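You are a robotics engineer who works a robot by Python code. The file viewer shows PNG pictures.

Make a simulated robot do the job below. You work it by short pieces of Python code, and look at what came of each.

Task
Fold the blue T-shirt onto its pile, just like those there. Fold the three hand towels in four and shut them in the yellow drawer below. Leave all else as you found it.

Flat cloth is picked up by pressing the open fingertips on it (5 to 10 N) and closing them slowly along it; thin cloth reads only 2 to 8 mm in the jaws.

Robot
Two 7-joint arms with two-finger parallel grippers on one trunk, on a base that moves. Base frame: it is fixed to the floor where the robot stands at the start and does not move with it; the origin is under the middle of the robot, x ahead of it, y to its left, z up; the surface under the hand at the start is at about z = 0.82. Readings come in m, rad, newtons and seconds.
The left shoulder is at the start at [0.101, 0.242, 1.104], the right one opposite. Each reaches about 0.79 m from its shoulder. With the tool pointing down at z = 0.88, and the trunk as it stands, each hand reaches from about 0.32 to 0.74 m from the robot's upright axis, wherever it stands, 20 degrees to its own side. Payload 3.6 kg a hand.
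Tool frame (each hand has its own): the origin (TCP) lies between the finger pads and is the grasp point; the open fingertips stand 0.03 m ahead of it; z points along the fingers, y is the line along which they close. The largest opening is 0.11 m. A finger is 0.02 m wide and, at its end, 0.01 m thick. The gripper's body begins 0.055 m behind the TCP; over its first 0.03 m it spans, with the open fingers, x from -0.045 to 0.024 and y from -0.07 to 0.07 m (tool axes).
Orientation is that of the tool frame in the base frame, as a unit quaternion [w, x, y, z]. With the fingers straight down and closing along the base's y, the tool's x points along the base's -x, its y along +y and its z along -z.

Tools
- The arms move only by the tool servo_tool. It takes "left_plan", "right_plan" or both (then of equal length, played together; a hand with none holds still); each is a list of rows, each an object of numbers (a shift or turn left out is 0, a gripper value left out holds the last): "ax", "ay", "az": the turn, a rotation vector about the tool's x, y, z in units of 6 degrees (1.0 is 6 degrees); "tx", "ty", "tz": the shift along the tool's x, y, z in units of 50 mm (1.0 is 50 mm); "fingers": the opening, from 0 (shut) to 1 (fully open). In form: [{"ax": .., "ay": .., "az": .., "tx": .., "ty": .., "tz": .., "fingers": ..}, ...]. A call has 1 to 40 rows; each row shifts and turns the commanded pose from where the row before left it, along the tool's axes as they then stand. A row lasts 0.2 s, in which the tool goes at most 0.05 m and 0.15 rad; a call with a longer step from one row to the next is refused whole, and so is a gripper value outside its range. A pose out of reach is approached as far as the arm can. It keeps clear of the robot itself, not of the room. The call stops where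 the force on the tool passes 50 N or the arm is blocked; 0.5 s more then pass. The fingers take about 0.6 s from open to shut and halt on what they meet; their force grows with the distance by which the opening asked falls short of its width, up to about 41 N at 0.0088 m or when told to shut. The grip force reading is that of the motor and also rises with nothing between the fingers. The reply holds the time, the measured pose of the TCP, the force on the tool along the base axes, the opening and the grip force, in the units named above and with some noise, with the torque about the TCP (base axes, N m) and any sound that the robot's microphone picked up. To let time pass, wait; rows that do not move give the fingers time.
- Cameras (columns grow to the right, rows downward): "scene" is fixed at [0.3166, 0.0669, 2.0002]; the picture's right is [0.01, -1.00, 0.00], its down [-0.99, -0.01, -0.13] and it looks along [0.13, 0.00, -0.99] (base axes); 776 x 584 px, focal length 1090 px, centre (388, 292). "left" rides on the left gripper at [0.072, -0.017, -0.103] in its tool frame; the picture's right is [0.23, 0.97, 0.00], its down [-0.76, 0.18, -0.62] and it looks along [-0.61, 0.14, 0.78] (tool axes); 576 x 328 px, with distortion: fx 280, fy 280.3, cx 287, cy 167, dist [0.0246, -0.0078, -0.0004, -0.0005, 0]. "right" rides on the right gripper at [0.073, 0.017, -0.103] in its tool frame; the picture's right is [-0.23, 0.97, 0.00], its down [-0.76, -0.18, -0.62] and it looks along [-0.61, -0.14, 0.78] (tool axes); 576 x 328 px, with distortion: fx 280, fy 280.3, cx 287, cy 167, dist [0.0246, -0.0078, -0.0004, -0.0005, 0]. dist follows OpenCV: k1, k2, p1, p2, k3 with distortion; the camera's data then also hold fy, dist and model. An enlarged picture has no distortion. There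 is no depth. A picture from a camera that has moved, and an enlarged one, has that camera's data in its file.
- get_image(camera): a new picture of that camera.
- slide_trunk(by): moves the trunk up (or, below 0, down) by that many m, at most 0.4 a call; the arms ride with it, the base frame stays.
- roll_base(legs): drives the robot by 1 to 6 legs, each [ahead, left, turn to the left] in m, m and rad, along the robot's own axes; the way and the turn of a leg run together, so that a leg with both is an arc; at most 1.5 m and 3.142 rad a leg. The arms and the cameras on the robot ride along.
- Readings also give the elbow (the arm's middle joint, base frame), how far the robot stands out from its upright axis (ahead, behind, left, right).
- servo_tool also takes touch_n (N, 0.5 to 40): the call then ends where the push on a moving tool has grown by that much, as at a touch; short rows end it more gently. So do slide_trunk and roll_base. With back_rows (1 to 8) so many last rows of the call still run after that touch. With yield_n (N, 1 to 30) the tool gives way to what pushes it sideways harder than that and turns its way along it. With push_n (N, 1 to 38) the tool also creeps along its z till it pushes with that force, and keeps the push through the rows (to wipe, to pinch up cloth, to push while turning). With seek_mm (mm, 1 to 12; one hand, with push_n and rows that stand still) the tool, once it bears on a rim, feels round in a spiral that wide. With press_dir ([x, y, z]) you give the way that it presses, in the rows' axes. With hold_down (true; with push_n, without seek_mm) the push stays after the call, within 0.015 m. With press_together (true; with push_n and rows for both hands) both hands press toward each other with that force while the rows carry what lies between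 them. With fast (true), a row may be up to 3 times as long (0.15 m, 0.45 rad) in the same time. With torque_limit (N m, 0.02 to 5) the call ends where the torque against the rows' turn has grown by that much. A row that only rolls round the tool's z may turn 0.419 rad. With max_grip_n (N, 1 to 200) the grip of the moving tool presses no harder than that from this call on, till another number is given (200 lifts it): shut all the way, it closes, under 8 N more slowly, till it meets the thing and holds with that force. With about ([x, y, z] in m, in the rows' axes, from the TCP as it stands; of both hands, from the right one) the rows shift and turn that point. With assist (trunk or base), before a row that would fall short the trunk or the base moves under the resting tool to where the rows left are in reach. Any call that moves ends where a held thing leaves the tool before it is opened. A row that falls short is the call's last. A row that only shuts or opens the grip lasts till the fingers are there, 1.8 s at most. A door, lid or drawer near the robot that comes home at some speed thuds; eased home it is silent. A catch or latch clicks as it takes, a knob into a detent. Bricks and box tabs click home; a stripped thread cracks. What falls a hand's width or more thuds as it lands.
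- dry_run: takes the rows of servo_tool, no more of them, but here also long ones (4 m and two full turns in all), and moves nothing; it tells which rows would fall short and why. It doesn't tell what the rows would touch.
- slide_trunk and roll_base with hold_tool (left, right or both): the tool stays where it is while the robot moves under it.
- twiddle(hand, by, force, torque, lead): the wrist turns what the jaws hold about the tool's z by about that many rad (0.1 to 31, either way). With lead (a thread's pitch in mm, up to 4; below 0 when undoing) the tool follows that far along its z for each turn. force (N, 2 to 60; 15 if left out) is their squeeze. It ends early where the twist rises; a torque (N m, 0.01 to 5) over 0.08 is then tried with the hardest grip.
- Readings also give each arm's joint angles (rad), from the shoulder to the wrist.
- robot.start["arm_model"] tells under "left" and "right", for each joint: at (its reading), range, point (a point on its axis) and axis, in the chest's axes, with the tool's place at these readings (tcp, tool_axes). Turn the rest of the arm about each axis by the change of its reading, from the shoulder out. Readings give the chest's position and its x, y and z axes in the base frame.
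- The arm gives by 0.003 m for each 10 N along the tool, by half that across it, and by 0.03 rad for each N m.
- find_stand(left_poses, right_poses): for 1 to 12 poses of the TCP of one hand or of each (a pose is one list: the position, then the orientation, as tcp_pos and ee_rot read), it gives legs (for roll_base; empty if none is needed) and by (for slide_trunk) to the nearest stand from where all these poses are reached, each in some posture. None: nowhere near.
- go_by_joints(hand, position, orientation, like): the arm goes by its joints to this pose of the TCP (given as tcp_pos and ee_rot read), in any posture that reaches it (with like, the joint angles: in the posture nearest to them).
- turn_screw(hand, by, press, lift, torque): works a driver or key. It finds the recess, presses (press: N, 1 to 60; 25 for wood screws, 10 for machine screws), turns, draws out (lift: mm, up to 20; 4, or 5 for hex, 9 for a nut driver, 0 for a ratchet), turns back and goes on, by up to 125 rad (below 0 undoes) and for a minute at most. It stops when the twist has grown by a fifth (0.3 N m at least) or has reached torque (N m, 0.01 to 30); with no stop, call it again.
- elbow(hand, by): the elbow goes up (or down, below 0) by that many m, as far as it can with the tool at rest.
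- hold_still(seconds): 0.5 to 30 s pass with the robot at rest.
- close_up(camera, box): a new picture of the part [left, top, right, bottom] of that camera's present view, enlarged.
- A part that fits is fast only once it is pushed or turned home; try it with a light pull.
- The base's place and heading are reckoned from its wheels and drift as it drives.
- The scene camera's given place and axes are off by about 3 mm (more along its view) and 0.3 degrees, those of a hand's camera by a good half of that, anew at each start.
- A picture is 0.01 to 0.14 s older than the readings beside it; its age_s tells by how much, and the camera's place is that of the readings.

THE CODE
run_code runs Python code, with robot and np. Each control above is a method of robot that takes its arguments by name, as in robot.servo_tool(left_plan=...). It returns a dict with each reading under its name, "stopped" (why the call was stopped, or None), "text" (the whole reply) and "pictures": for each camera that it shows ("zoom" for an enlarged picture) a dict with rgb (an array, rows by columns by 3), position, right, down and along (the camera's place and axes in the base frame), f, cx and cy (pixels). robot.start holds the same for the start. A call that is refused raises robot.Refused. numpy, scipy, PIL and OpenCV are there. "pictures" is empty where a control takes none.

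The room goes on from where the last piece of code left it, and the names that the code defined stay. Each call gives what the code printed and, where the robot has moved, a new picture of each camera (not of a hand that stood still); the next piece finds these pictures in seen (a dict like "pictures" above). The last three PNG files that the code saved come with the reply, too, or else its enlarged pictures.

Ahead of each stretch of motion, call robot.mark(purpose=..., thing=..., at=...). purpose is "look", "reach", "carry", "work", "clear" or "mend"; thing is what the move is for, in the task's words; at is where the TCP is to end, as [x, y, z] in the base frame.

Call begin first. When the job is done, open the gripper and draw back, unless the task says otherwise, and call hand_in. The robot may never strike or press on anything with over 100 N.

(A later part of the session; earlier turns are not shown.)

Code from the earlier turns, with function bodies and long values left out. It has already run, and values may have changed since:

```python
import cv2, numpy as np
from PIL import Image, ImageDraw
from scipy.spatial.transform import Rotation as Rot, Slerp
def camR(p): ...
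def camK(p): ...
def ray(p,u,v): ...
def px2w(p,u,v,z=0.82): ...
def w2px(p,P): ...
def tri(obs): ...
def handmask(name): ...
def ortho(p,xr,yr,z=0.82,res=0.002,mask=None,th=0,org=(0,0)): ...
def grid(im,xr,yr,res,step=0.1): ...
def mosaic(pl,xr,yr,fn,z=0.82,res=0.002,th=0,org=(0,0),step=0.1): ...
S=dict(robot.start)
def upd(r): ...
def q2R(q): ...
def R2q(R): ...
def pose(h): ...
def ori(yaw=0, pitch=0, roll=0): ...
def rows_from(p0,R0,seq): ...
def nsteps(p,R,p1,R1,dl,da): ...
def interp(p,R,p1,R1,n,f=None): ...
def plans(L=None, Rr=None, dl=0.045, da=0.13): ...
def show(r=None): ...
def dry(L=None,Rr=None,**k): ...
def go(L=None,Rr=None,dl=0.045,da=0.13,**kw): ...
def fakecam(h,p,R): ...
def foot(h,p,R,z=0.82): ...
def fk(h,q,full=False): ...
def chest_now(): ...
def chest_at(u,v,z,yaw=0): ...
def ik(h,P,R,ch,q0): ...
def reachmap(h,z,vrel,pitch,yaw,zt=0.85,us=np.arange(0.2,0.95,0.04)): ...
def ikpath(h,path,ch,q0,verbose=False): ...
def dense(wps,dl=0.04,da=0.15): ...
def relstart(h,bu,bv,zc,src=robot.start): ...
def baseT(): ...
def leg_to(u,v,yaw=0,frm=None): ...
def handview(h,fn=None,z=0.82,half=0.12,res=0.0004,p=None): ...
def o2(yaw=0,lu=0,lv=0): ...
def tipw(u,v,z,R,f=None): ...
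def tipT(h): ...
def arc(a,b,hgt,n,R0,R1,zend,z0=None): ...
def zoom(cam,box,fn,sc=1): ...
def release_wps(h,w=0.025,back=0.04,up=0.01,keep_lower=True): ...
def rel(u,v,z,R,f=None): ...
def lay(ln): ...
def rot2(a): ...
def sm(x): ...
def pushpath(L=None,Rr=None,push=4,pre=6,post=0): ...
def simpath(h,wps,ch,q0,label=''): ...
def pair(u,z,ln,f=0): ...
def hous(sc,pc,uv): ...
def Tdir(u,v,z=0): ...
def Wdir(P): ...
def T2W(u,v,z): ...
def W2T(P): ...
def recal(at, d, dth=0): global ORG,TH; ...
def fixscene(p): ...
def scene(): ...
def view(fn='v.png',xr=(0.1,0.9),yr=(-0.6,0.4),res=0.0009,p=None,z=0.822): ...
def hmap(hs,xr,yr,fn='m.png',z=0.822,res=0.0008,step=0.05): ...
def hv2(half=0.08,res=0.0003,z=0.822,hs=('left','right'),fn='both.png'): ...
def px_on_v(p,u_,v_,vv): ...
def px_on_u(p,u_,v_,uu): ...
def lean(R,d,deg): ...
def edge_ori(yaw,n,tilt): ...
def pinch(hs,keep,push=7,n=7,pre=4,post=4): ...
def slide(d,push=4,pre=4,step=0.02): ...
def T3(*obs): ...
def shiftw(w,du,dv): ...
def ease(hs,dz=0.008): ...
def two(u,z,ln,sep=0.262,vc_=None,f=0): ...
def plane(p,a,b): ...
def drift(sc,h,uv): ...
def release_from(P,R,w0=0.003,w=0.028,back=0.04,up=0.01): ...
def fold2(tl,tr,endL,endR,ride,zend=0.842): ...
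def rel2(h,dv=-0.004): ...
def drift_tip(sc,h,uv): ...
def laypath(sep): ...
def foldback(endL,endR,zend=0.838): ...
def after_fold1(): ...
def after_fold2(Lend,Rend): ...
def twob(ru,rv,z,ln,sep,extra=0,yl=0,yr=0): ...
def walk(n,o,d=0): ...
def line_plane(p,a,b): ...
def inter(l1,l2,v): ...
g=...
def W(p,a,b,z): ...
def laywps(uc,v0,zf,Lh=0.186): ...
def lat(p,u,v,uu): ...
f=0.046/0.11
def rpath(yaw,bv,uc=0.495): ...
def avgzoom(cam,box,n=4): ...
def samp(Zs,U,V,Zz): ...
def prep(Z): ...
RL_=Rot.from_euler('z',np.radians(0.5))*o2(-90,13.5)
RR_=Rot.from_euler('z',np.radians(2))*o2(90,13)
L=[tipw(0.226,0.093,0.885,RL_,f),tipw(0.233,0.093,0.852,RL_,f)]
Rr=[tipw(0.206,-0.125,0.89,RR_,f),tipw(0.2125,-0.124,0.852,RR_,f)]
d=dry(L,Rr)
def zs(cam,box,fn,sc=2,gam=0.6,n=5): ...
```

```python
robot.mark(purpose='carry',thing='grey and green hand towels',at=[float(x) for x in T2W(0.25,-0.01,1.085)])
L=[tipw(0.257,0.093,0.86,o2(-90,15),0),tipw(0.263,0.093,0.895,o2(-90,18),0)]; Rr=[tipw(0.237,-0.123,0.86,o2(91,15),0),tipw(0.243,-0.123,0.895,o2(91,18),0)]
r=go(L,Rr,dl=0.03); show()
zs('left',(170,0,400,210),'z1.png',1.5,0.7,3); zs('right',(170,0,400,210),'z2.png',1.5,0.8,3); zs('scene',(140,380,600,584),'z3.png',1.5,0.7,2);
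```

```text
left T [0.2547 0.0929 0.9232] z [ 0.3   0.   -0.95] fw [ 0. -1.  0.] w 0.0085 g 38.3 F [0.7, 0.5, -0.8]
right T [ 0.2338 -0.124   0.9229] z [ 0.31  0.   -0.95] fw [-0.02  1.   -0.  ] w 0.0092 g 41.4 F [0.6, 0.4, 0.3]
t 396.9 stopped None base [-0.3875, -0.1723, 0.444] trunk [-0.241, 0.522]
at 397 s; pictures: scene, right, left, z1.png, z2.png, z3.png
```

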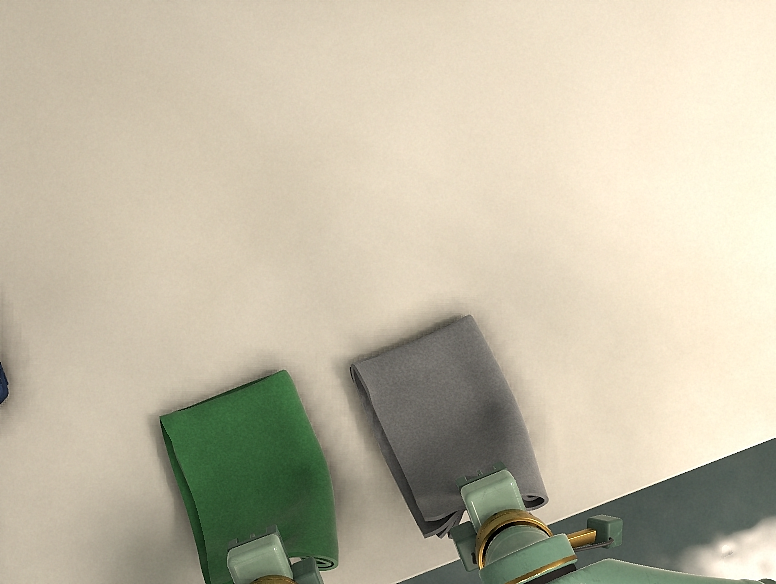

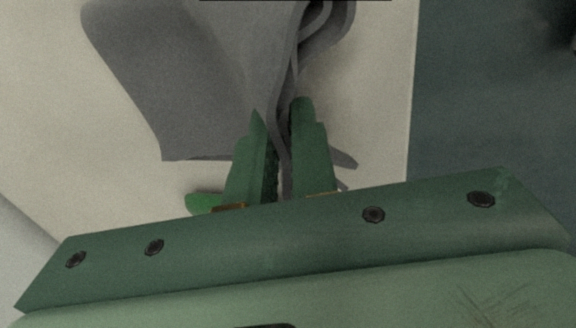

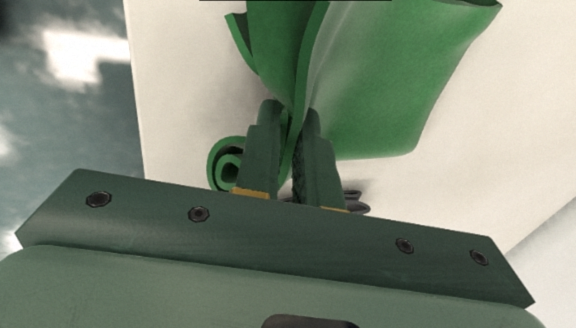

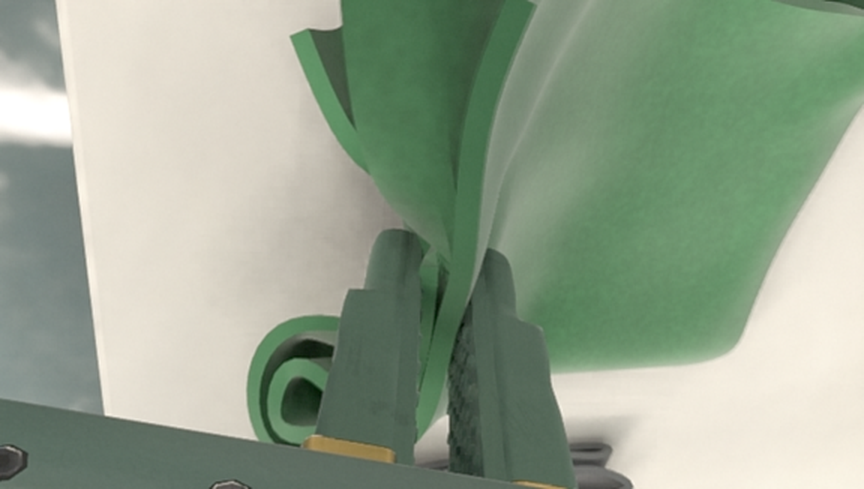

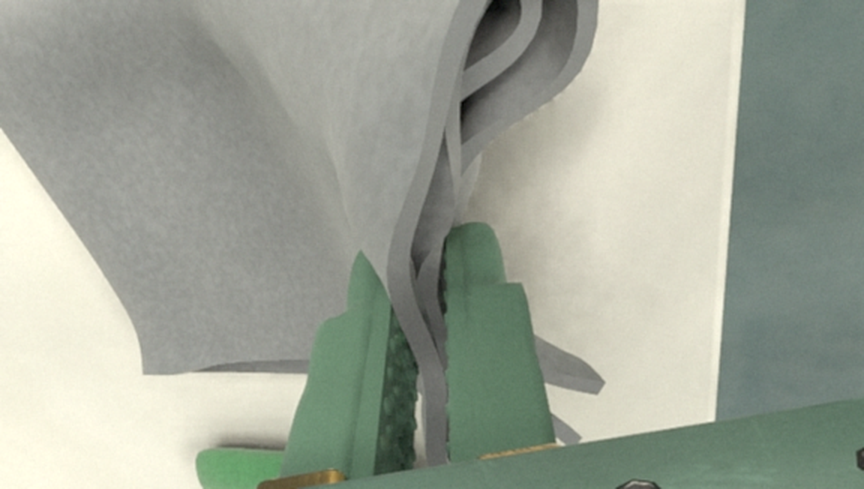

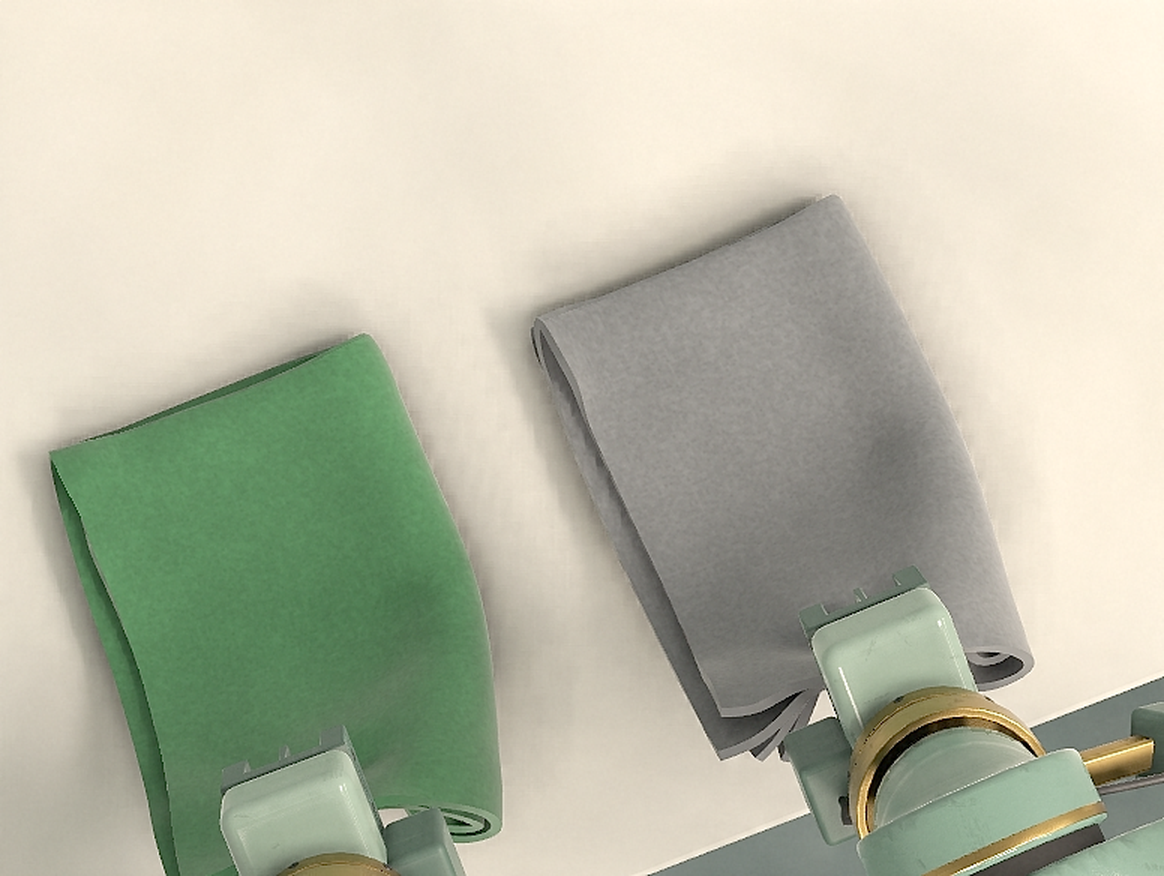

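```python
b=baseT()
def laywps2(uc,v0,zf,yaw=0,Lh=0.186,drag=0.05):
    st=[(0.0,Lh+0.008,-12),(0.6*drag-0.003,Lh-0.004,-15),(drag+0.005,Lh-0.02,-20),(drag+0.045,Lh-0.052,-26),(drag+0.095,0.092,-31),(drag+0.14,0.052,-34),(drag+0.168,0.032,-37),(drag+0.179,0.023,-38)]
    return [tipw(uc,v0+x,zf+h,o2(yaw,0,ln),0) for x,h,ln in st]
L=[tipw(0.278,0.095,0.95,o2(-90,20),0),tipw(0.285,0.10,1.0,o2(-92,20),0),tipw(0.27,0.12,1.055,o2(-100,18),0),tipw(0.19,0.19,1.06,o2(-140,9,-4),0),tipw(b[0]+0.50,b[1]+0.26,1.055,o2(-180,0,-8),0)]
Rr=[tipw(0.262,-0.125,0.95,o2(90,20),0),tipw(0.272,-0.13,1.0,o2(88,20),0),tipw(0.26,-0.15,1.055,o2(80,18),0),tipw(0.19,-0.22,1.06,o2(40,9,-4),0),tipw(b[0]+0.495,b[1]-0.28,1.055,o2(0,0,-10),0)]
d=dry(L,Rr,dl=0.035,da=0.11)
qL=simpath('left',[pose('left')]+L,chest_now(),S['left_joint angles']); qR=simpath('right',[pose('right')]+Rr,chest_now(),S['right_joint angles'])
for bv in(-0.66,):
    ch2=chest_at(-0.495,bv,1.128)
    simpath('right',[(Rr[-1][0]+Tdir(-0.495-b[0],bv-b[1]),Rr[-1][1])]+laywps2(0,-0.955,0.68)+[tipw(0,-0.70,0.80,o2(0,0,-24))],ch2,qR,str(bv))
for bv in(-0.80,-0.85):
    ch2=chest_at(-0.495,bv,1.128)
    simpath('left',[(L[-1][0]+Tdir(-0.495-b[0],bv-b[1]),L[-1][1]),tipw(0,-0.88,1.0,o2(-180,0,-10))]+laywps2(0,-0.955,0.70,-180)+[tipw(0,-0.70,0.82,o2(-180,0,-24))],ch2,qL,str(bv))
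```

```text
20 rows: every row is in reach
 left maxerr 0.0 last 0.0 q [ 1.79  0.88 -1.11  1.72  2.74 -2.5  -1.25] margin [1.05 0.74 1.17 0.79 0.12 0.36 1.75]
 right maxerr 0.0 last 0.0 q [ 2.34  0.82 -1.86  1.76  2.64 -2.21  1.66] margin [0.62 0.74 0.7  0.76 0.22 0.65 1.34]
-0.66 right maxerr 0.0 last 0.0 q [ 1.74 -0.02 -1.94  1.33  2.18 -1.98  2.02] margin [0.62 0.19 0.46 0.62 0.22 0.66 0.99]
-0.8 left maxerr 0.0 last 0.0 q [ 1.07  0.63 -0.97  1.82  1.85 -1.77 -1.62] margin [1.17 0.2  1.35 0.69 0.12 0.36 0.9 ]
-0.85 left maxerr 0.0 last 0.0 q [ 0.99  0.72 -0.85  1.84  1.9  -1.83 -1.71] margin [1.17 0.36 1.38 0.68 0.12 0.36 0.82]
at 397 s; pictures: scene
```

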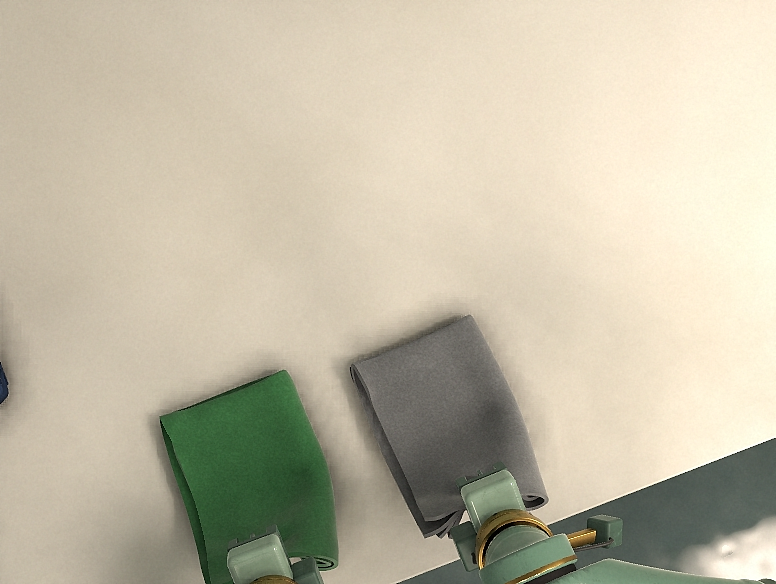

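```python
r=go(L[:3],Rr[:3],dl=0.035,da=0.11); show()
zs('scene',(120,380,680,584),'z3.png',1.6,0.7,2);
```

```text
left T [0.2589 0.1201 1.0835] z [ 0.32  0.   -0.95] fw [-0.16 -0.99 -0.06] w 0.0083 g 37.2 F [0.8, 0.5, -0.6]
right T [ 0.2507 -0.1487  1.0841] z [ 0.31 -0.01 -0.95] fw [0.16 0.99 0.05] w 0.008 g 38.0 F [0.7, 0.0, -0.3]
t 399.0 stopped None base [-0.3875, -0.1723, 0.444] trunk [-0.241, 0.522]
at 399 s; pictures: scene, right, left, z3.png
```

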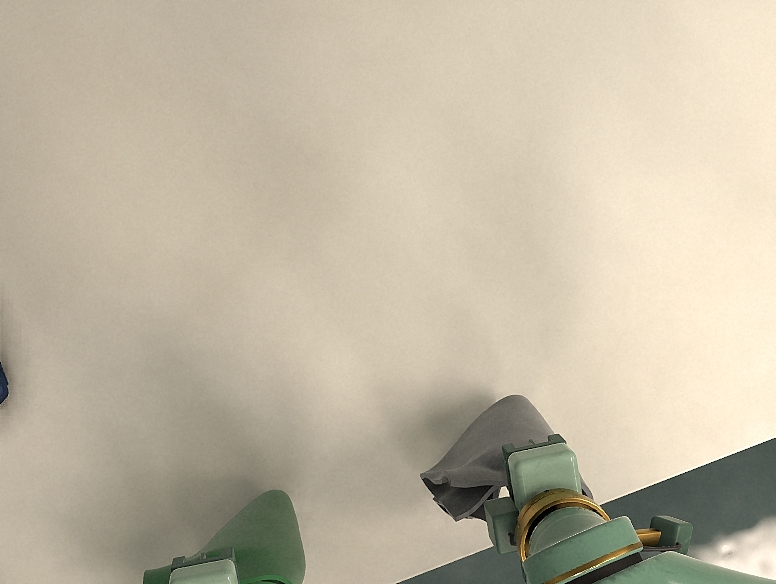

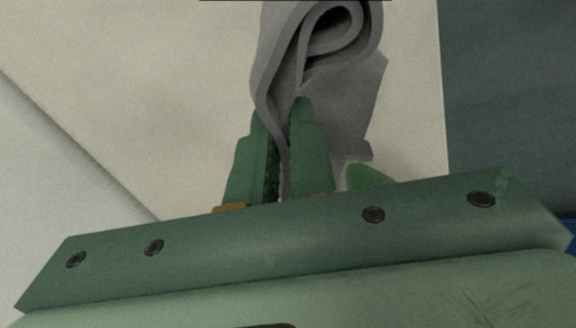

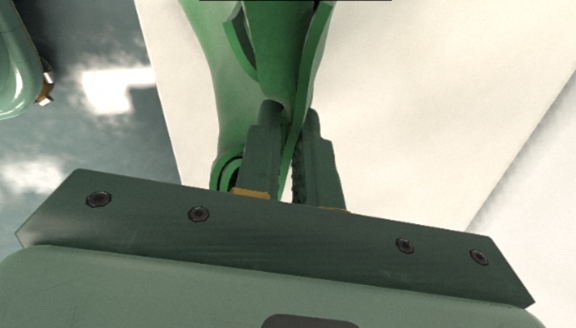

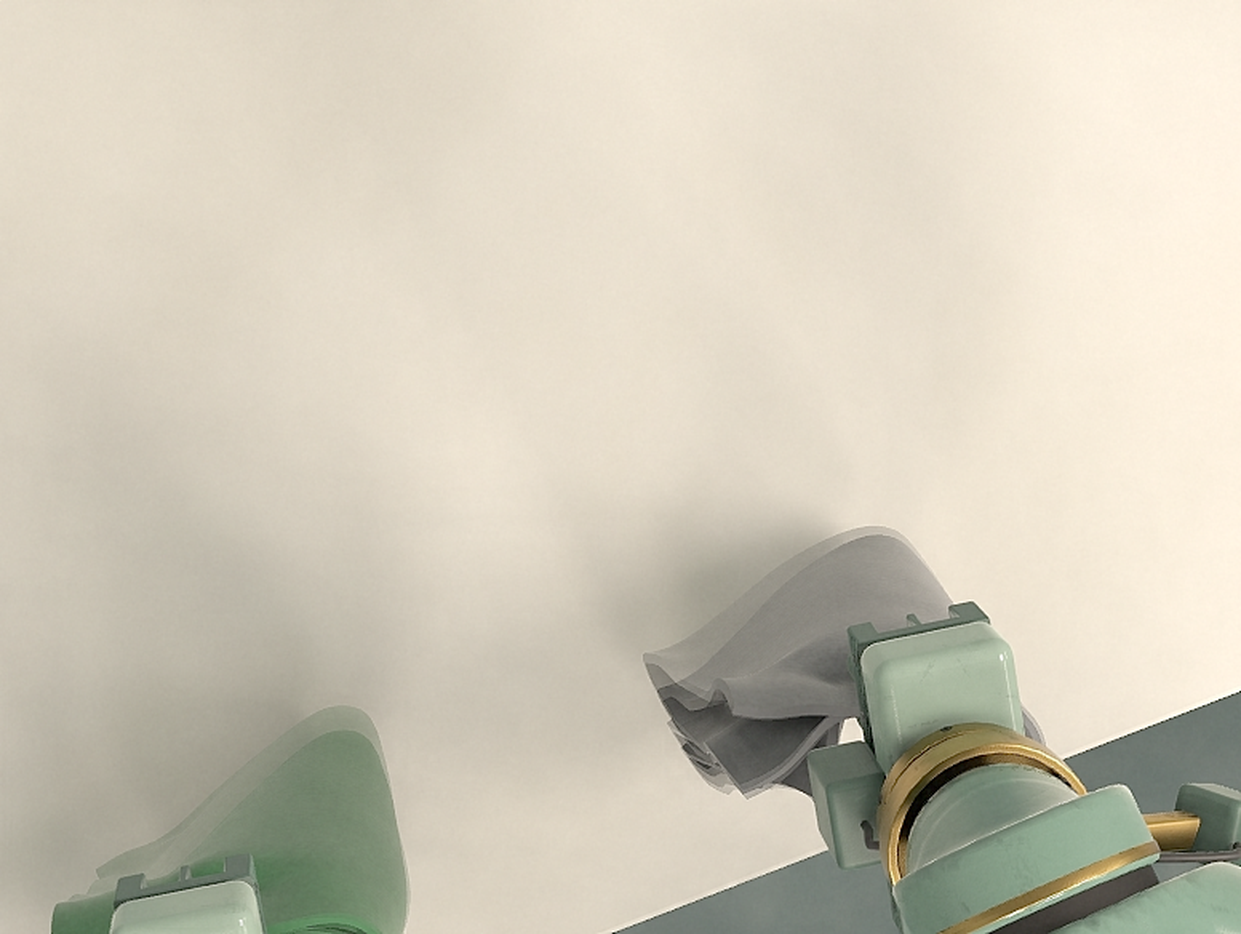

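```python
zs('left',(150,0,400,210),'z1.png',1.8,0.7,1); zs('right',(200,0,450,210),'z2.png',1.8,0.9,1); zs('scene',(400,380,640,560),'z3.png',1.6,0.7,1); show()
```

```text
left T [0.2589 0.1201 1.0835] z [ 0.32  0.   -0.95] fw [-0.16 -0.99 -0.06] w 0.0083 g 37.2 F [0.8, 0.5, -0.6]
right T [ 0.2507 -0.1487  1.0841] z [ 0.31 -0.01 -0.95] fw [0.16 0.99 0.05] w 0.008 g 38.0 F [0.7, 0.0, -0.3]
t 399.0 stopped None base [-0.3875, -0.1723, 0.444] trunk [-0.241, 0.522]
at 404 s; pictures: z1.png, z2.png, z3.png
```

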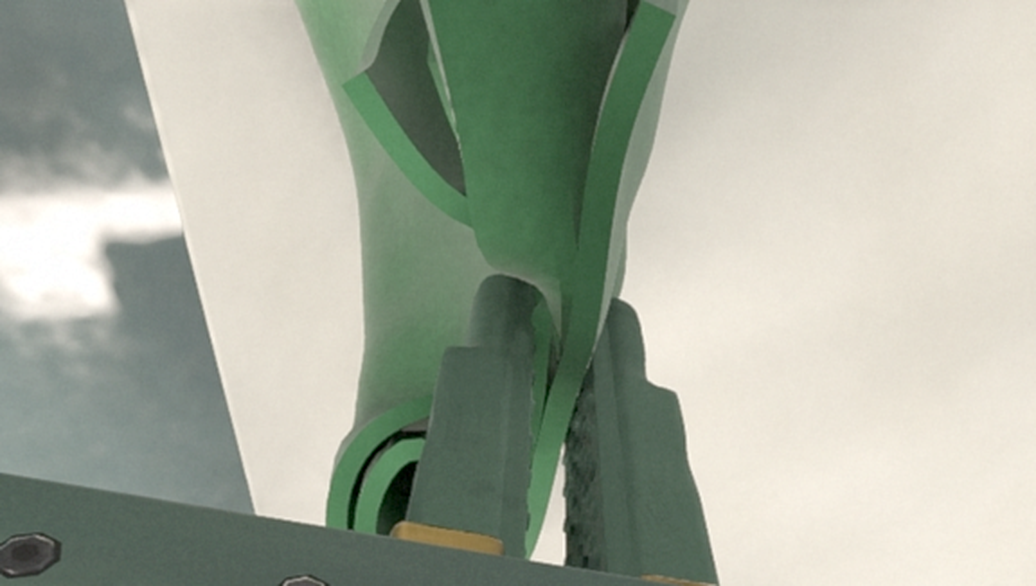

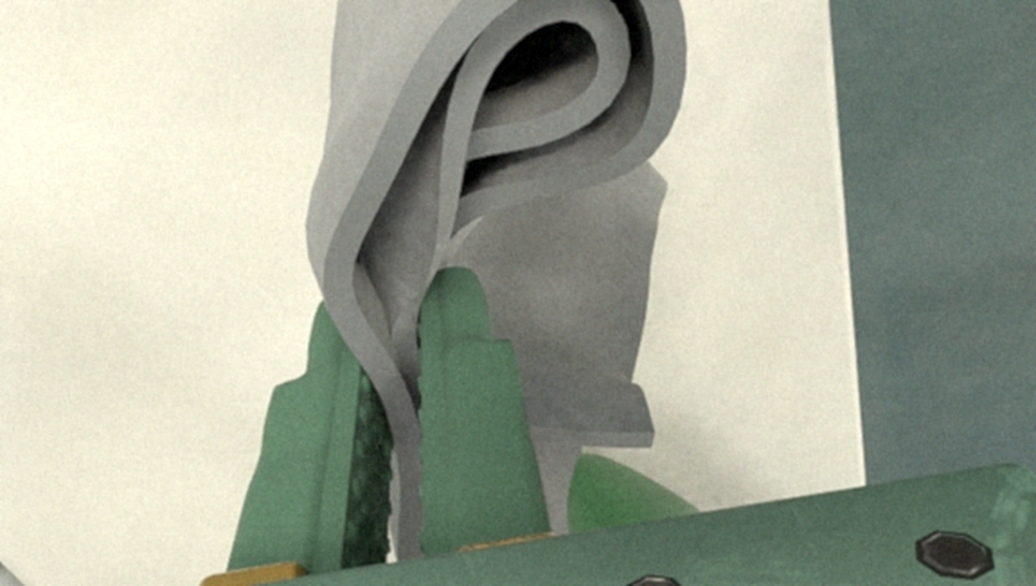

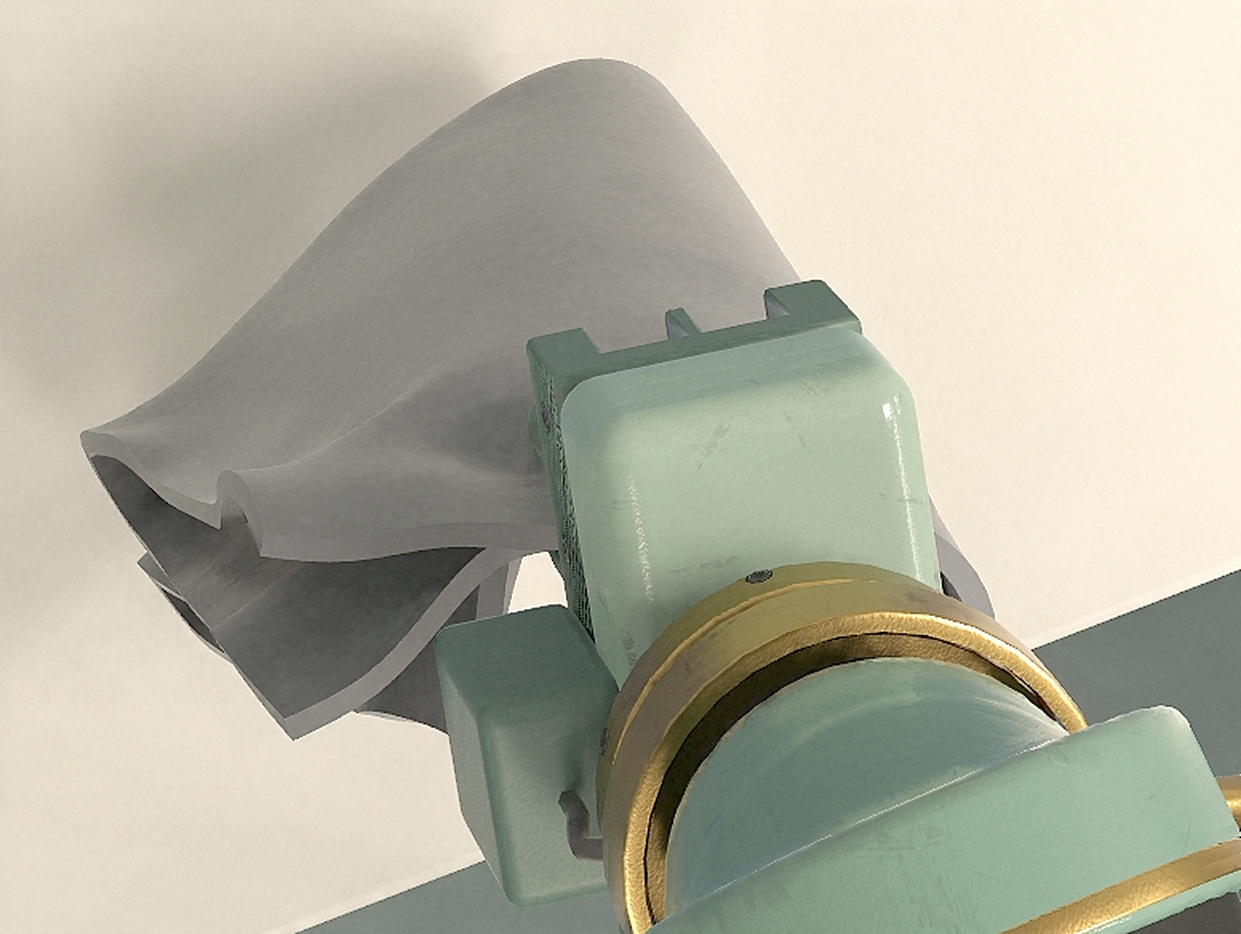

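```python
r=go(L[3:],Rr[3:],dl=0.03,da=0.10); show()
r=upd(robot.roll_base(legs=[leg_to(-0.495,-0.665,0)])); show(); print(baseT(),tipT('left'),tipT('right'))
pG=robot.get_image(camera='right')['pictures']['right']; pGl=robot.get_image(camera='left')['pictures']['left']
Image.fromarray(g(pG['rgb'])).resize((1440,820),Image.LANCZOS).save('z1.png'); Image.fromarray(g(pGl['rgb'])).resize((1440,820),Image.LANCZOS).save('z2.png')
```

```text
left T [0.1173 0.2481 1.0841] z [-0.   -0.14 -0.99] fw [-1.    0.01  0.  ] w 0.0076 g 34.1 F [0.4, 0.3, -0.9]
right T [ 0.1119 -0.2925  1.0841] z [-0.   -0.17 -0.99] fw [ 1.    0.01 -0.  ] w 0.0076 g 35.5 F [0.1, 0.0, 0.1]
t 408.6 stopped None base [-0.3875, -0.1722, 0.444] trunk [-0.241, 0.522]
left T [ 0.0044 -0.3994  1.0847] z [-0.   -0.14 -0.99] fw [-1.  0.  0.] w 0.0076 g 34.5 F [0.4, 0.5, -0.7]
right T [ 0.0011 -0.94    1.0837] z [-0.   -0.17 -0.99] fw [ 1.    0.01 -0.01] w 0.0076 g 35.4 F [0.6, 0.2, 0.2]
t 413.0 stopped None base [-0.2115, -0.8075, 0.446] trunk [-0.241, 0.522]
[-0.4976 -0.6668  0.1539] [ 0.0044 -0.4037  1.055 ] [ 0.0009 -0.945   1.0541]
at 413 s; pictures: scene, right, left, z1.png, z2.png
```

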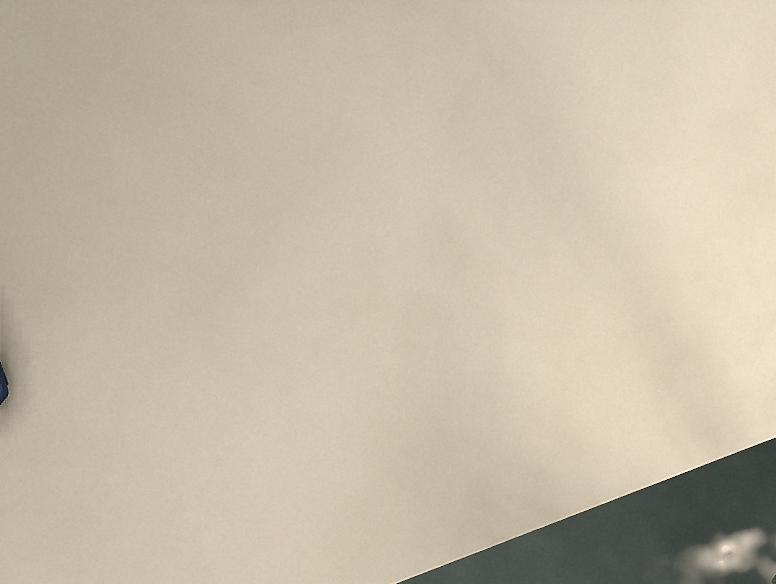

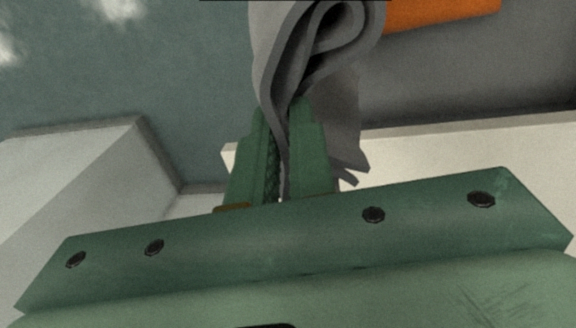

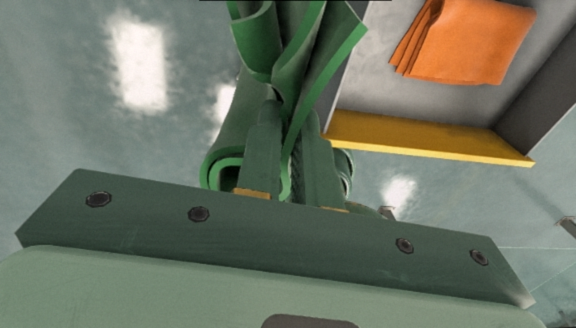

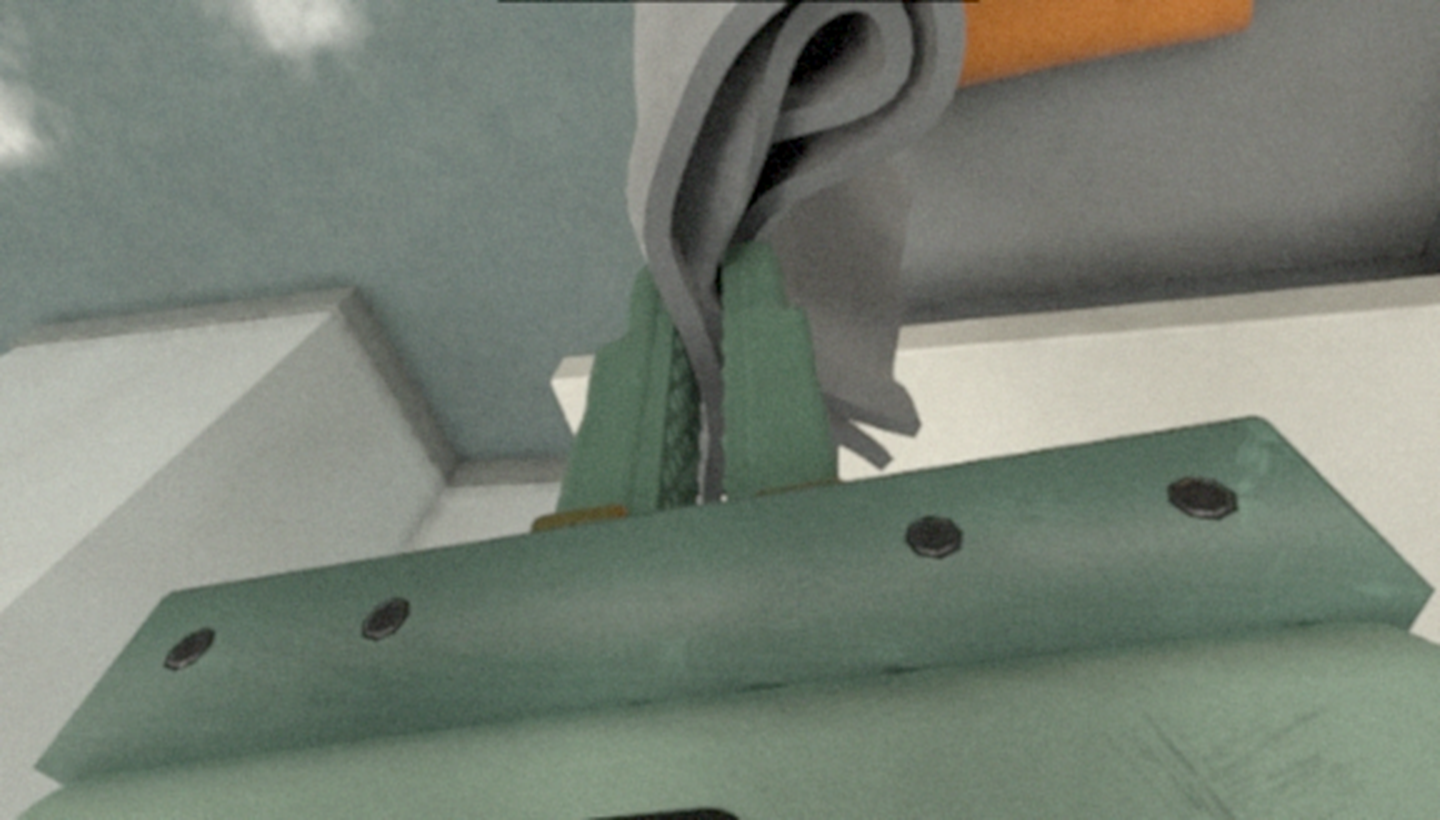

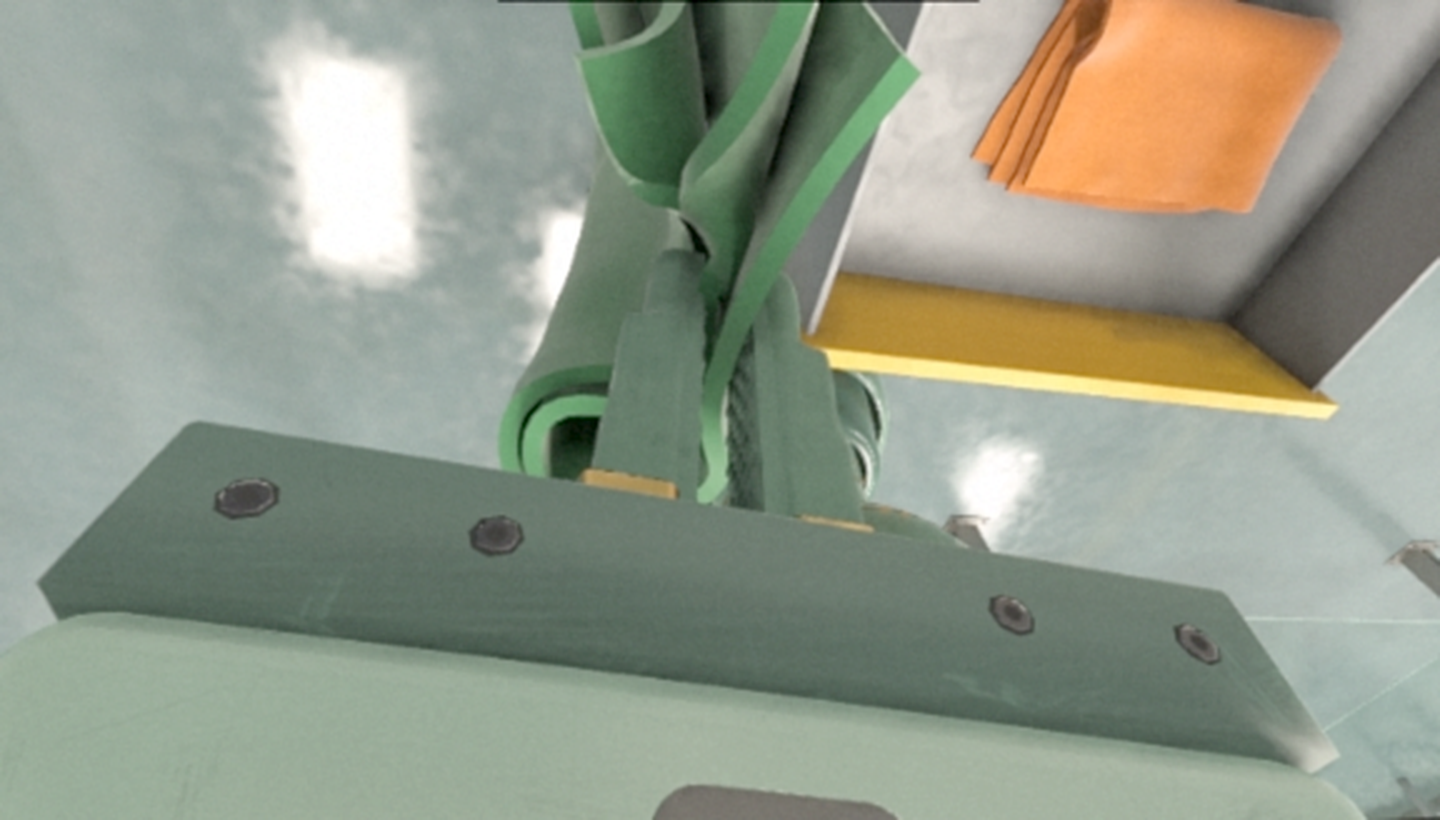

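```python
k=1/2.5
print('front top right inner/outer',W(pGl,1338,405,0.785),W(pGl,1329,417,0.785),'left inner',W(pGl,803,336,0.785))
print('wall tops at front',W(pGl,1314,388,0.77),W(pGl,813,330,0.77),'left wall',W(pGl,870,160,0.77),'floor corner',W(pGl,1227,322,0.655))
print('orange: far spine',W(pGl,1340,35,0.675),'far open',W(pGl,1250,212,0.68),'near top',W(pGl,1022,193,0.673),'near low',W(pGl,973,157,0.66),'mid open',W(pGl,1140,211,0.668))
print('R: orange spine open end',W(pG,1250,28,0.67),W(pG,965,86,0.67),'table edge',W(pG,905,350,0.8205),W(pG,1435,304,0.8205),'corner',W(pG,551,380,0.8205))
```

```text
front top right inner/outer [-0.169 -1.045  0.785] [-0.182 -1.048  0.785] left inner [-0.165 -0.544  0.785]
wall tops at front [-0.164 -1.028  0.77 ] [-0.168 -0.557  0.77 ] left wall [-0.044 -0.553  0.77 ] floor corner [-0.167 -1.035  0.655]
orange: far spine [ 0.076 -0.913  0.675] far open [-0.054 -0.941  0.68 ] near top [-0.075 -0.732  0.673] near low [-0.059 -0.685  0.66 ] mid open [-0.073 -0.85   0.668]
R: orange spine open end [ 0.076 -0.701  0.67 ] [ 0.078 -0.859  0.67 ] table edge [ 0.179 -0.907  0.82 ] [ 0.18  -0.652  0.82 ] corner [ 0.178 -1.145  0.82 ]
at 413 s; pictures: none, as the robot has not moved
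```

```python
def layon(uc,v0,zs_,ze,yaw,drag=0.055):
    A=laywps2(uc,v0,zs_,yaw,drag=drag); B=laywps2(uc,v0,ze,yaw,drag=drag)
    return [((a[0]*(1-s)+b_[0]*s),a[1],0) for a,b_,s in zip(A,B,[0,0,0,0.3,0.7,1,1,1])]
LW=[tipw(0,-0.945,0.94,o2(0,0,-10),0),tipw(0,-0.965,0.90,o2(0,0,-11),0)]+layon(0.0,-0.97,0.683,0.673,0)
d=dry(None,LW,dl=0.025)
if 'every row' in d['text']:
    robot.mark(purpose='carry',thing='grey hand towel',at=[float(x) for x in LW[-1][0]])
    r=go(None,LW[:2],dl=0.035); r=go(None,LW[2:7],dl=0.025); show(); print(tipT('right'),W2T(S['right_elbow']))
    zs('left',(340,0,576,140),'z1.png',2,0.8,1)
```

```text
24 rows: every row is in reach
left T [ 0.0047 -0.3994  1.0846] z [-0.   -0.14 -0.99] fw [-1.  0.  0.] w 0.0076 g 34.7 F [0.5, 0.4, -0.8]
right T [-0.0012 -0.8042  0.7934] z [ 0.   -0.52 -0.86] fw [ 1. -0.  0.] w 0.0076 g 35.6 F [0.6, -0.5, 0.2]
t 419.3 stopped None base [-0.2116, -0.8072, 0.446] trunk [-0.241, 0.522]
[-0.0012 -0.8198  0.7677] [-0.0932 -0.9445  1.093 ]
at 420 s; pictures: scene, right, z1.png
```

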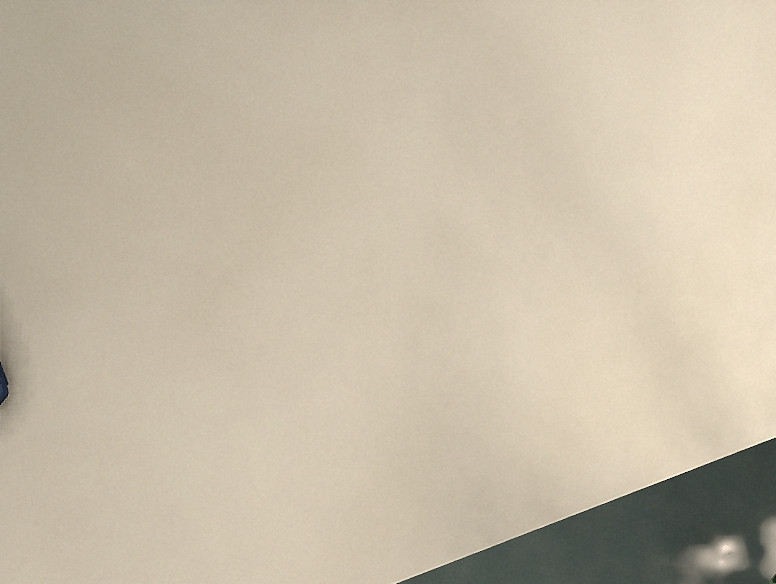

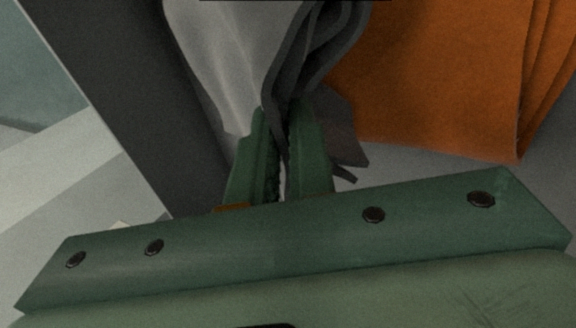

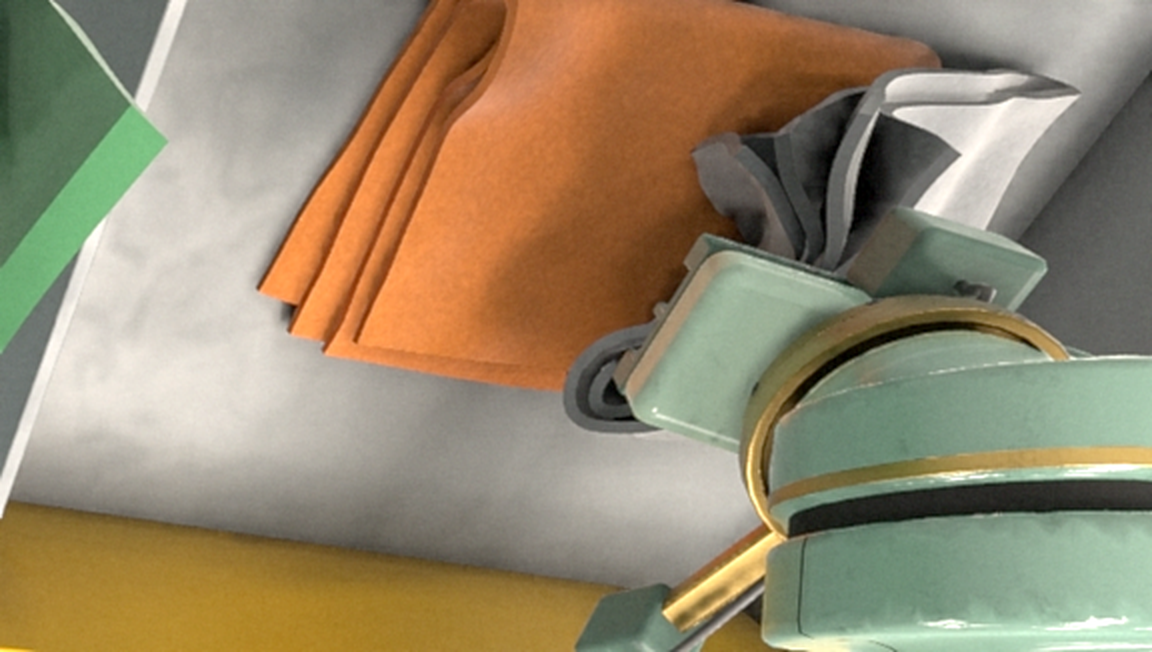

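```python
r=go(None,LW[7:],dl=0.025); show(); print(tipT('right'),W2T(S['right_elbow']))
Zg=zs('left',(340,0,576,140),'z1.png',2,0.8,1)
pH=robot.get_image(camera='right')['pictures']['right']; Image.fromarray(g(pH['rgb'])).resize((1440,820),Image.LANCZOS).save('z2.png')
```

```text
left T [ 0.0043 -0.3994  1.0849] z [-0.   -0.14 -0.99] fw [-1.  0.  0.] w 0.0076 g 34.5 F [0.5, 0.4, -0.7]
right T [-0.0006 -0.7185  0.7202] z [-0.   -0.62 -0.79] fw [ 1.    0.   -0.01] w 0.0076 g 35.9 F [1.1, -1.5, 2.2]
t 421.8 stopped None base [-0.2116, -0.8072, 0.446] trunk [-0.241, 0.522]
[-0.0007 -0.7371  0.6966] [-0.1216 -0.8181  1.0191]
at 423 s; pictures: scene, right, z1.png, z2.png
```

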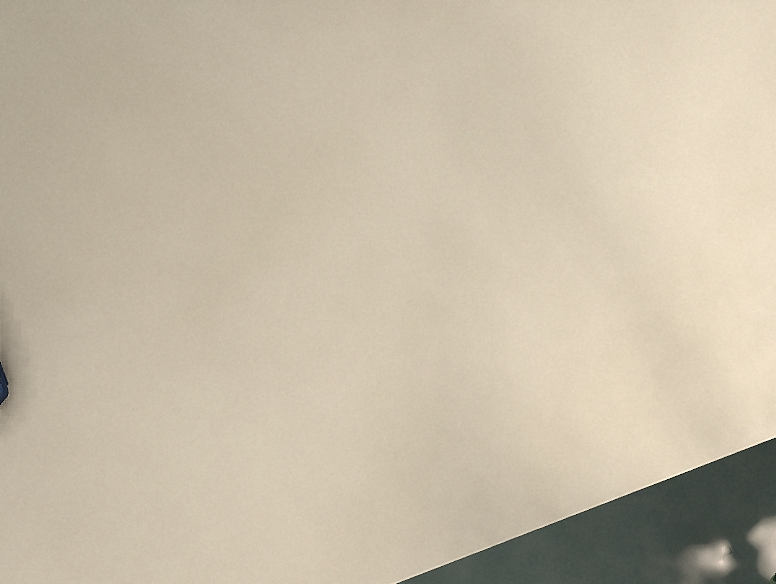

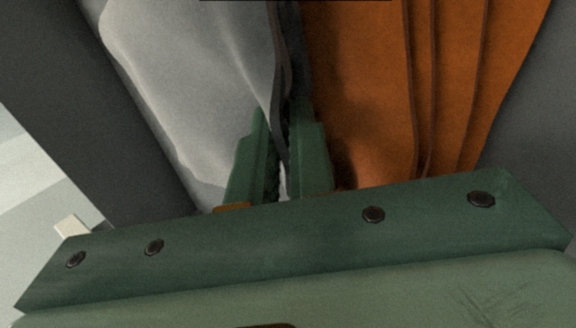

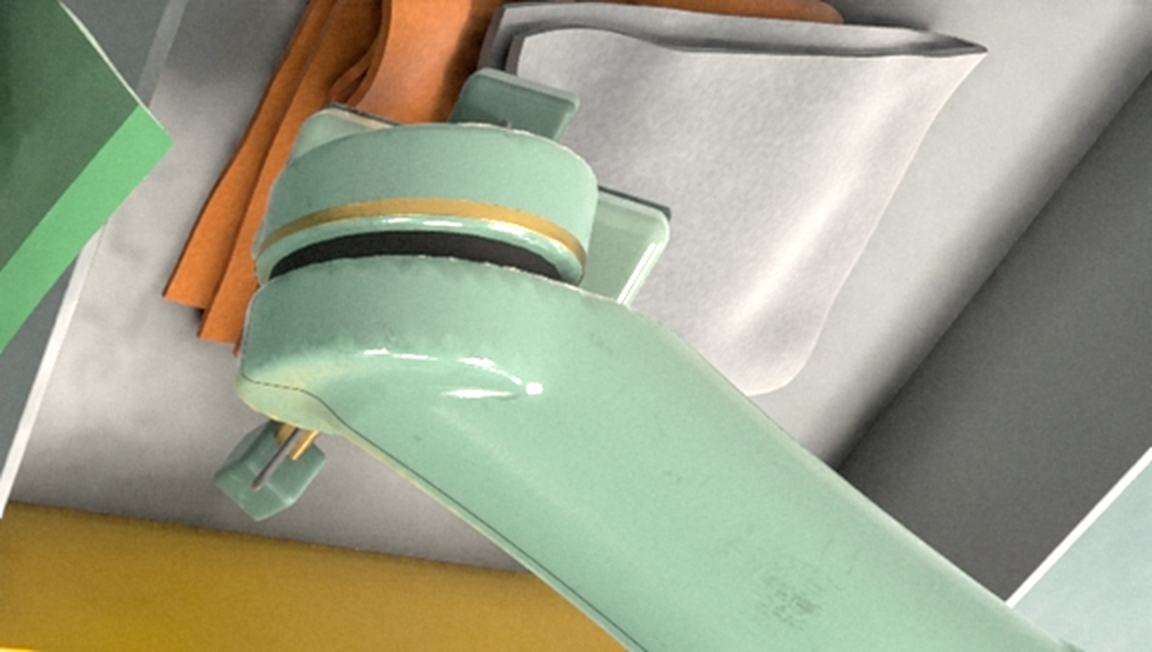

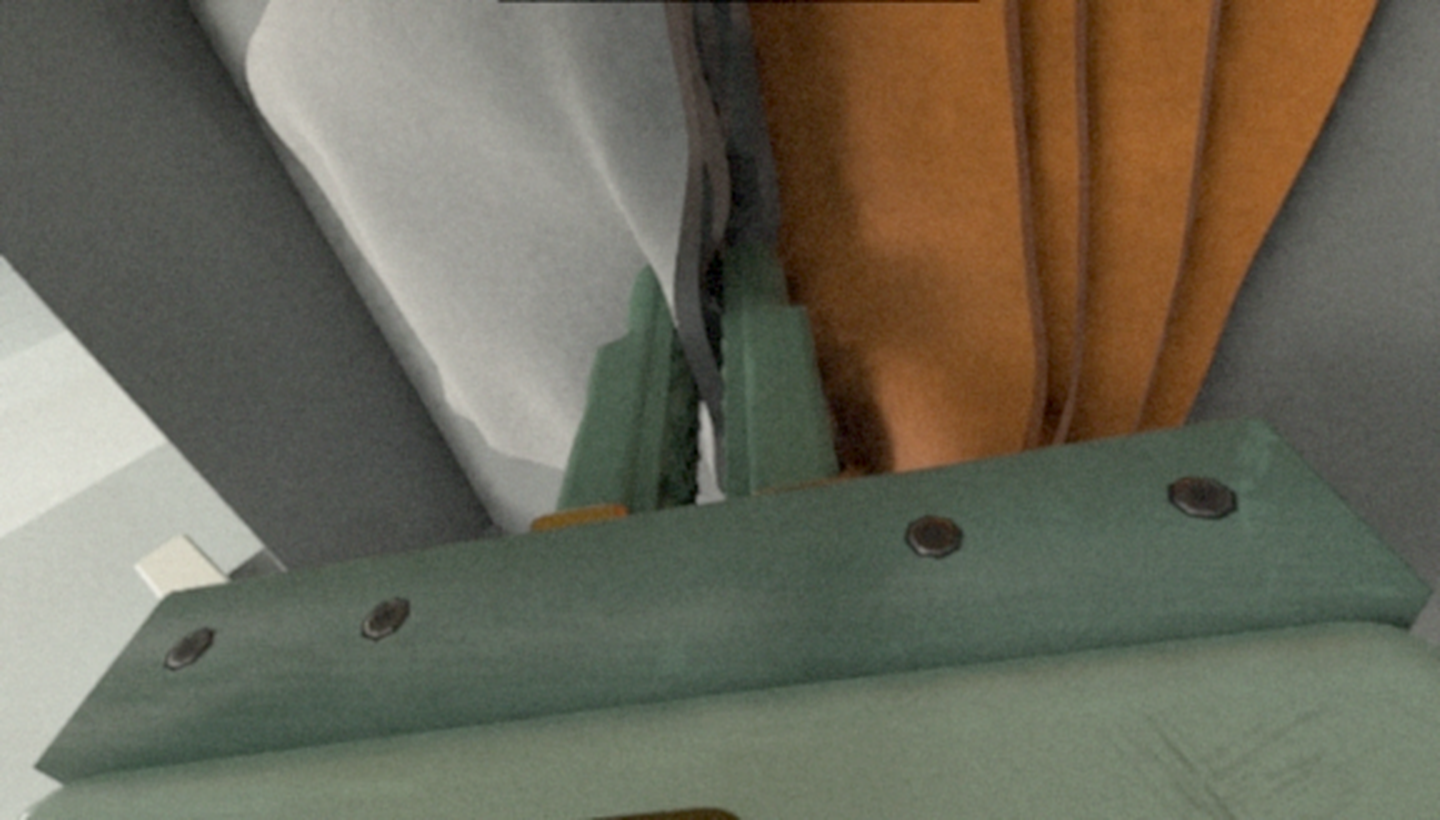

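```python
print('grey far corner',W2T(px2w(Zg,987/2,48/2,0.675)).round(3),'orange far corner',W2T(px2w(Zg,840/2,15/2,0.675)).round(3),'orange low corner',W2T(px2w(Zg,165/2,293/2,0.658)).round(3))
P,R=pose('right'); t=tipT('right')
Rr=release_from(P,R,w0=0.008,w=0.036,back=0.034,up=0.01)+[tipw(t[0],t[1]+0.015,0.80,o2(0,0,-24),0.36),(T2W(-0.03,-0.85,0.94),o2(0,-2,-5),0.36),(T2W(-0.07,-1.03,1.0),o2(0,-6,14),0.36)]
d=dry(None,Rr)
if 'every row' in d['text']:
    robot.mark(purpose='clear',thing='grey hand towel',at=[float(x) for x in Rr[-1][0]])
    r=go(None,Rr); show()
    Zg=zs('left',(340,0,576,140),'z1.png',2,0.8,1); Zr=zs('right',(290,0,576,180),'z2.png',2,0.8,1)
```

```text
grey far corner [ 0.087 -0.929  0.675] orange far corner [ 0.084 -0.856  0.675] orange low corner [-0.069 -0.644  0.658]
17 rows: every row is in reach
left T [ 0.0046 -0.3991  1.0845] z [-0.   -0.14 -0.99] fw [-1.  0.  0.] w 0.0076 g 34.5 F [0.6, 0.3, -0.7]
right T [-0.0707 -1.0309  0.9978] z [-0.09  0.25 -0.96] fw [ 1.   0.  -0.1] w 0.0396 g 0.0 F [0.2, 0.0, 0.5]
t 426.5 stopped None base [-0.2116, -0.8072, 0.446] trunk [-0.241, 0.522]
at 427 s; pictures: scene, right, z1.png, z2.png
```

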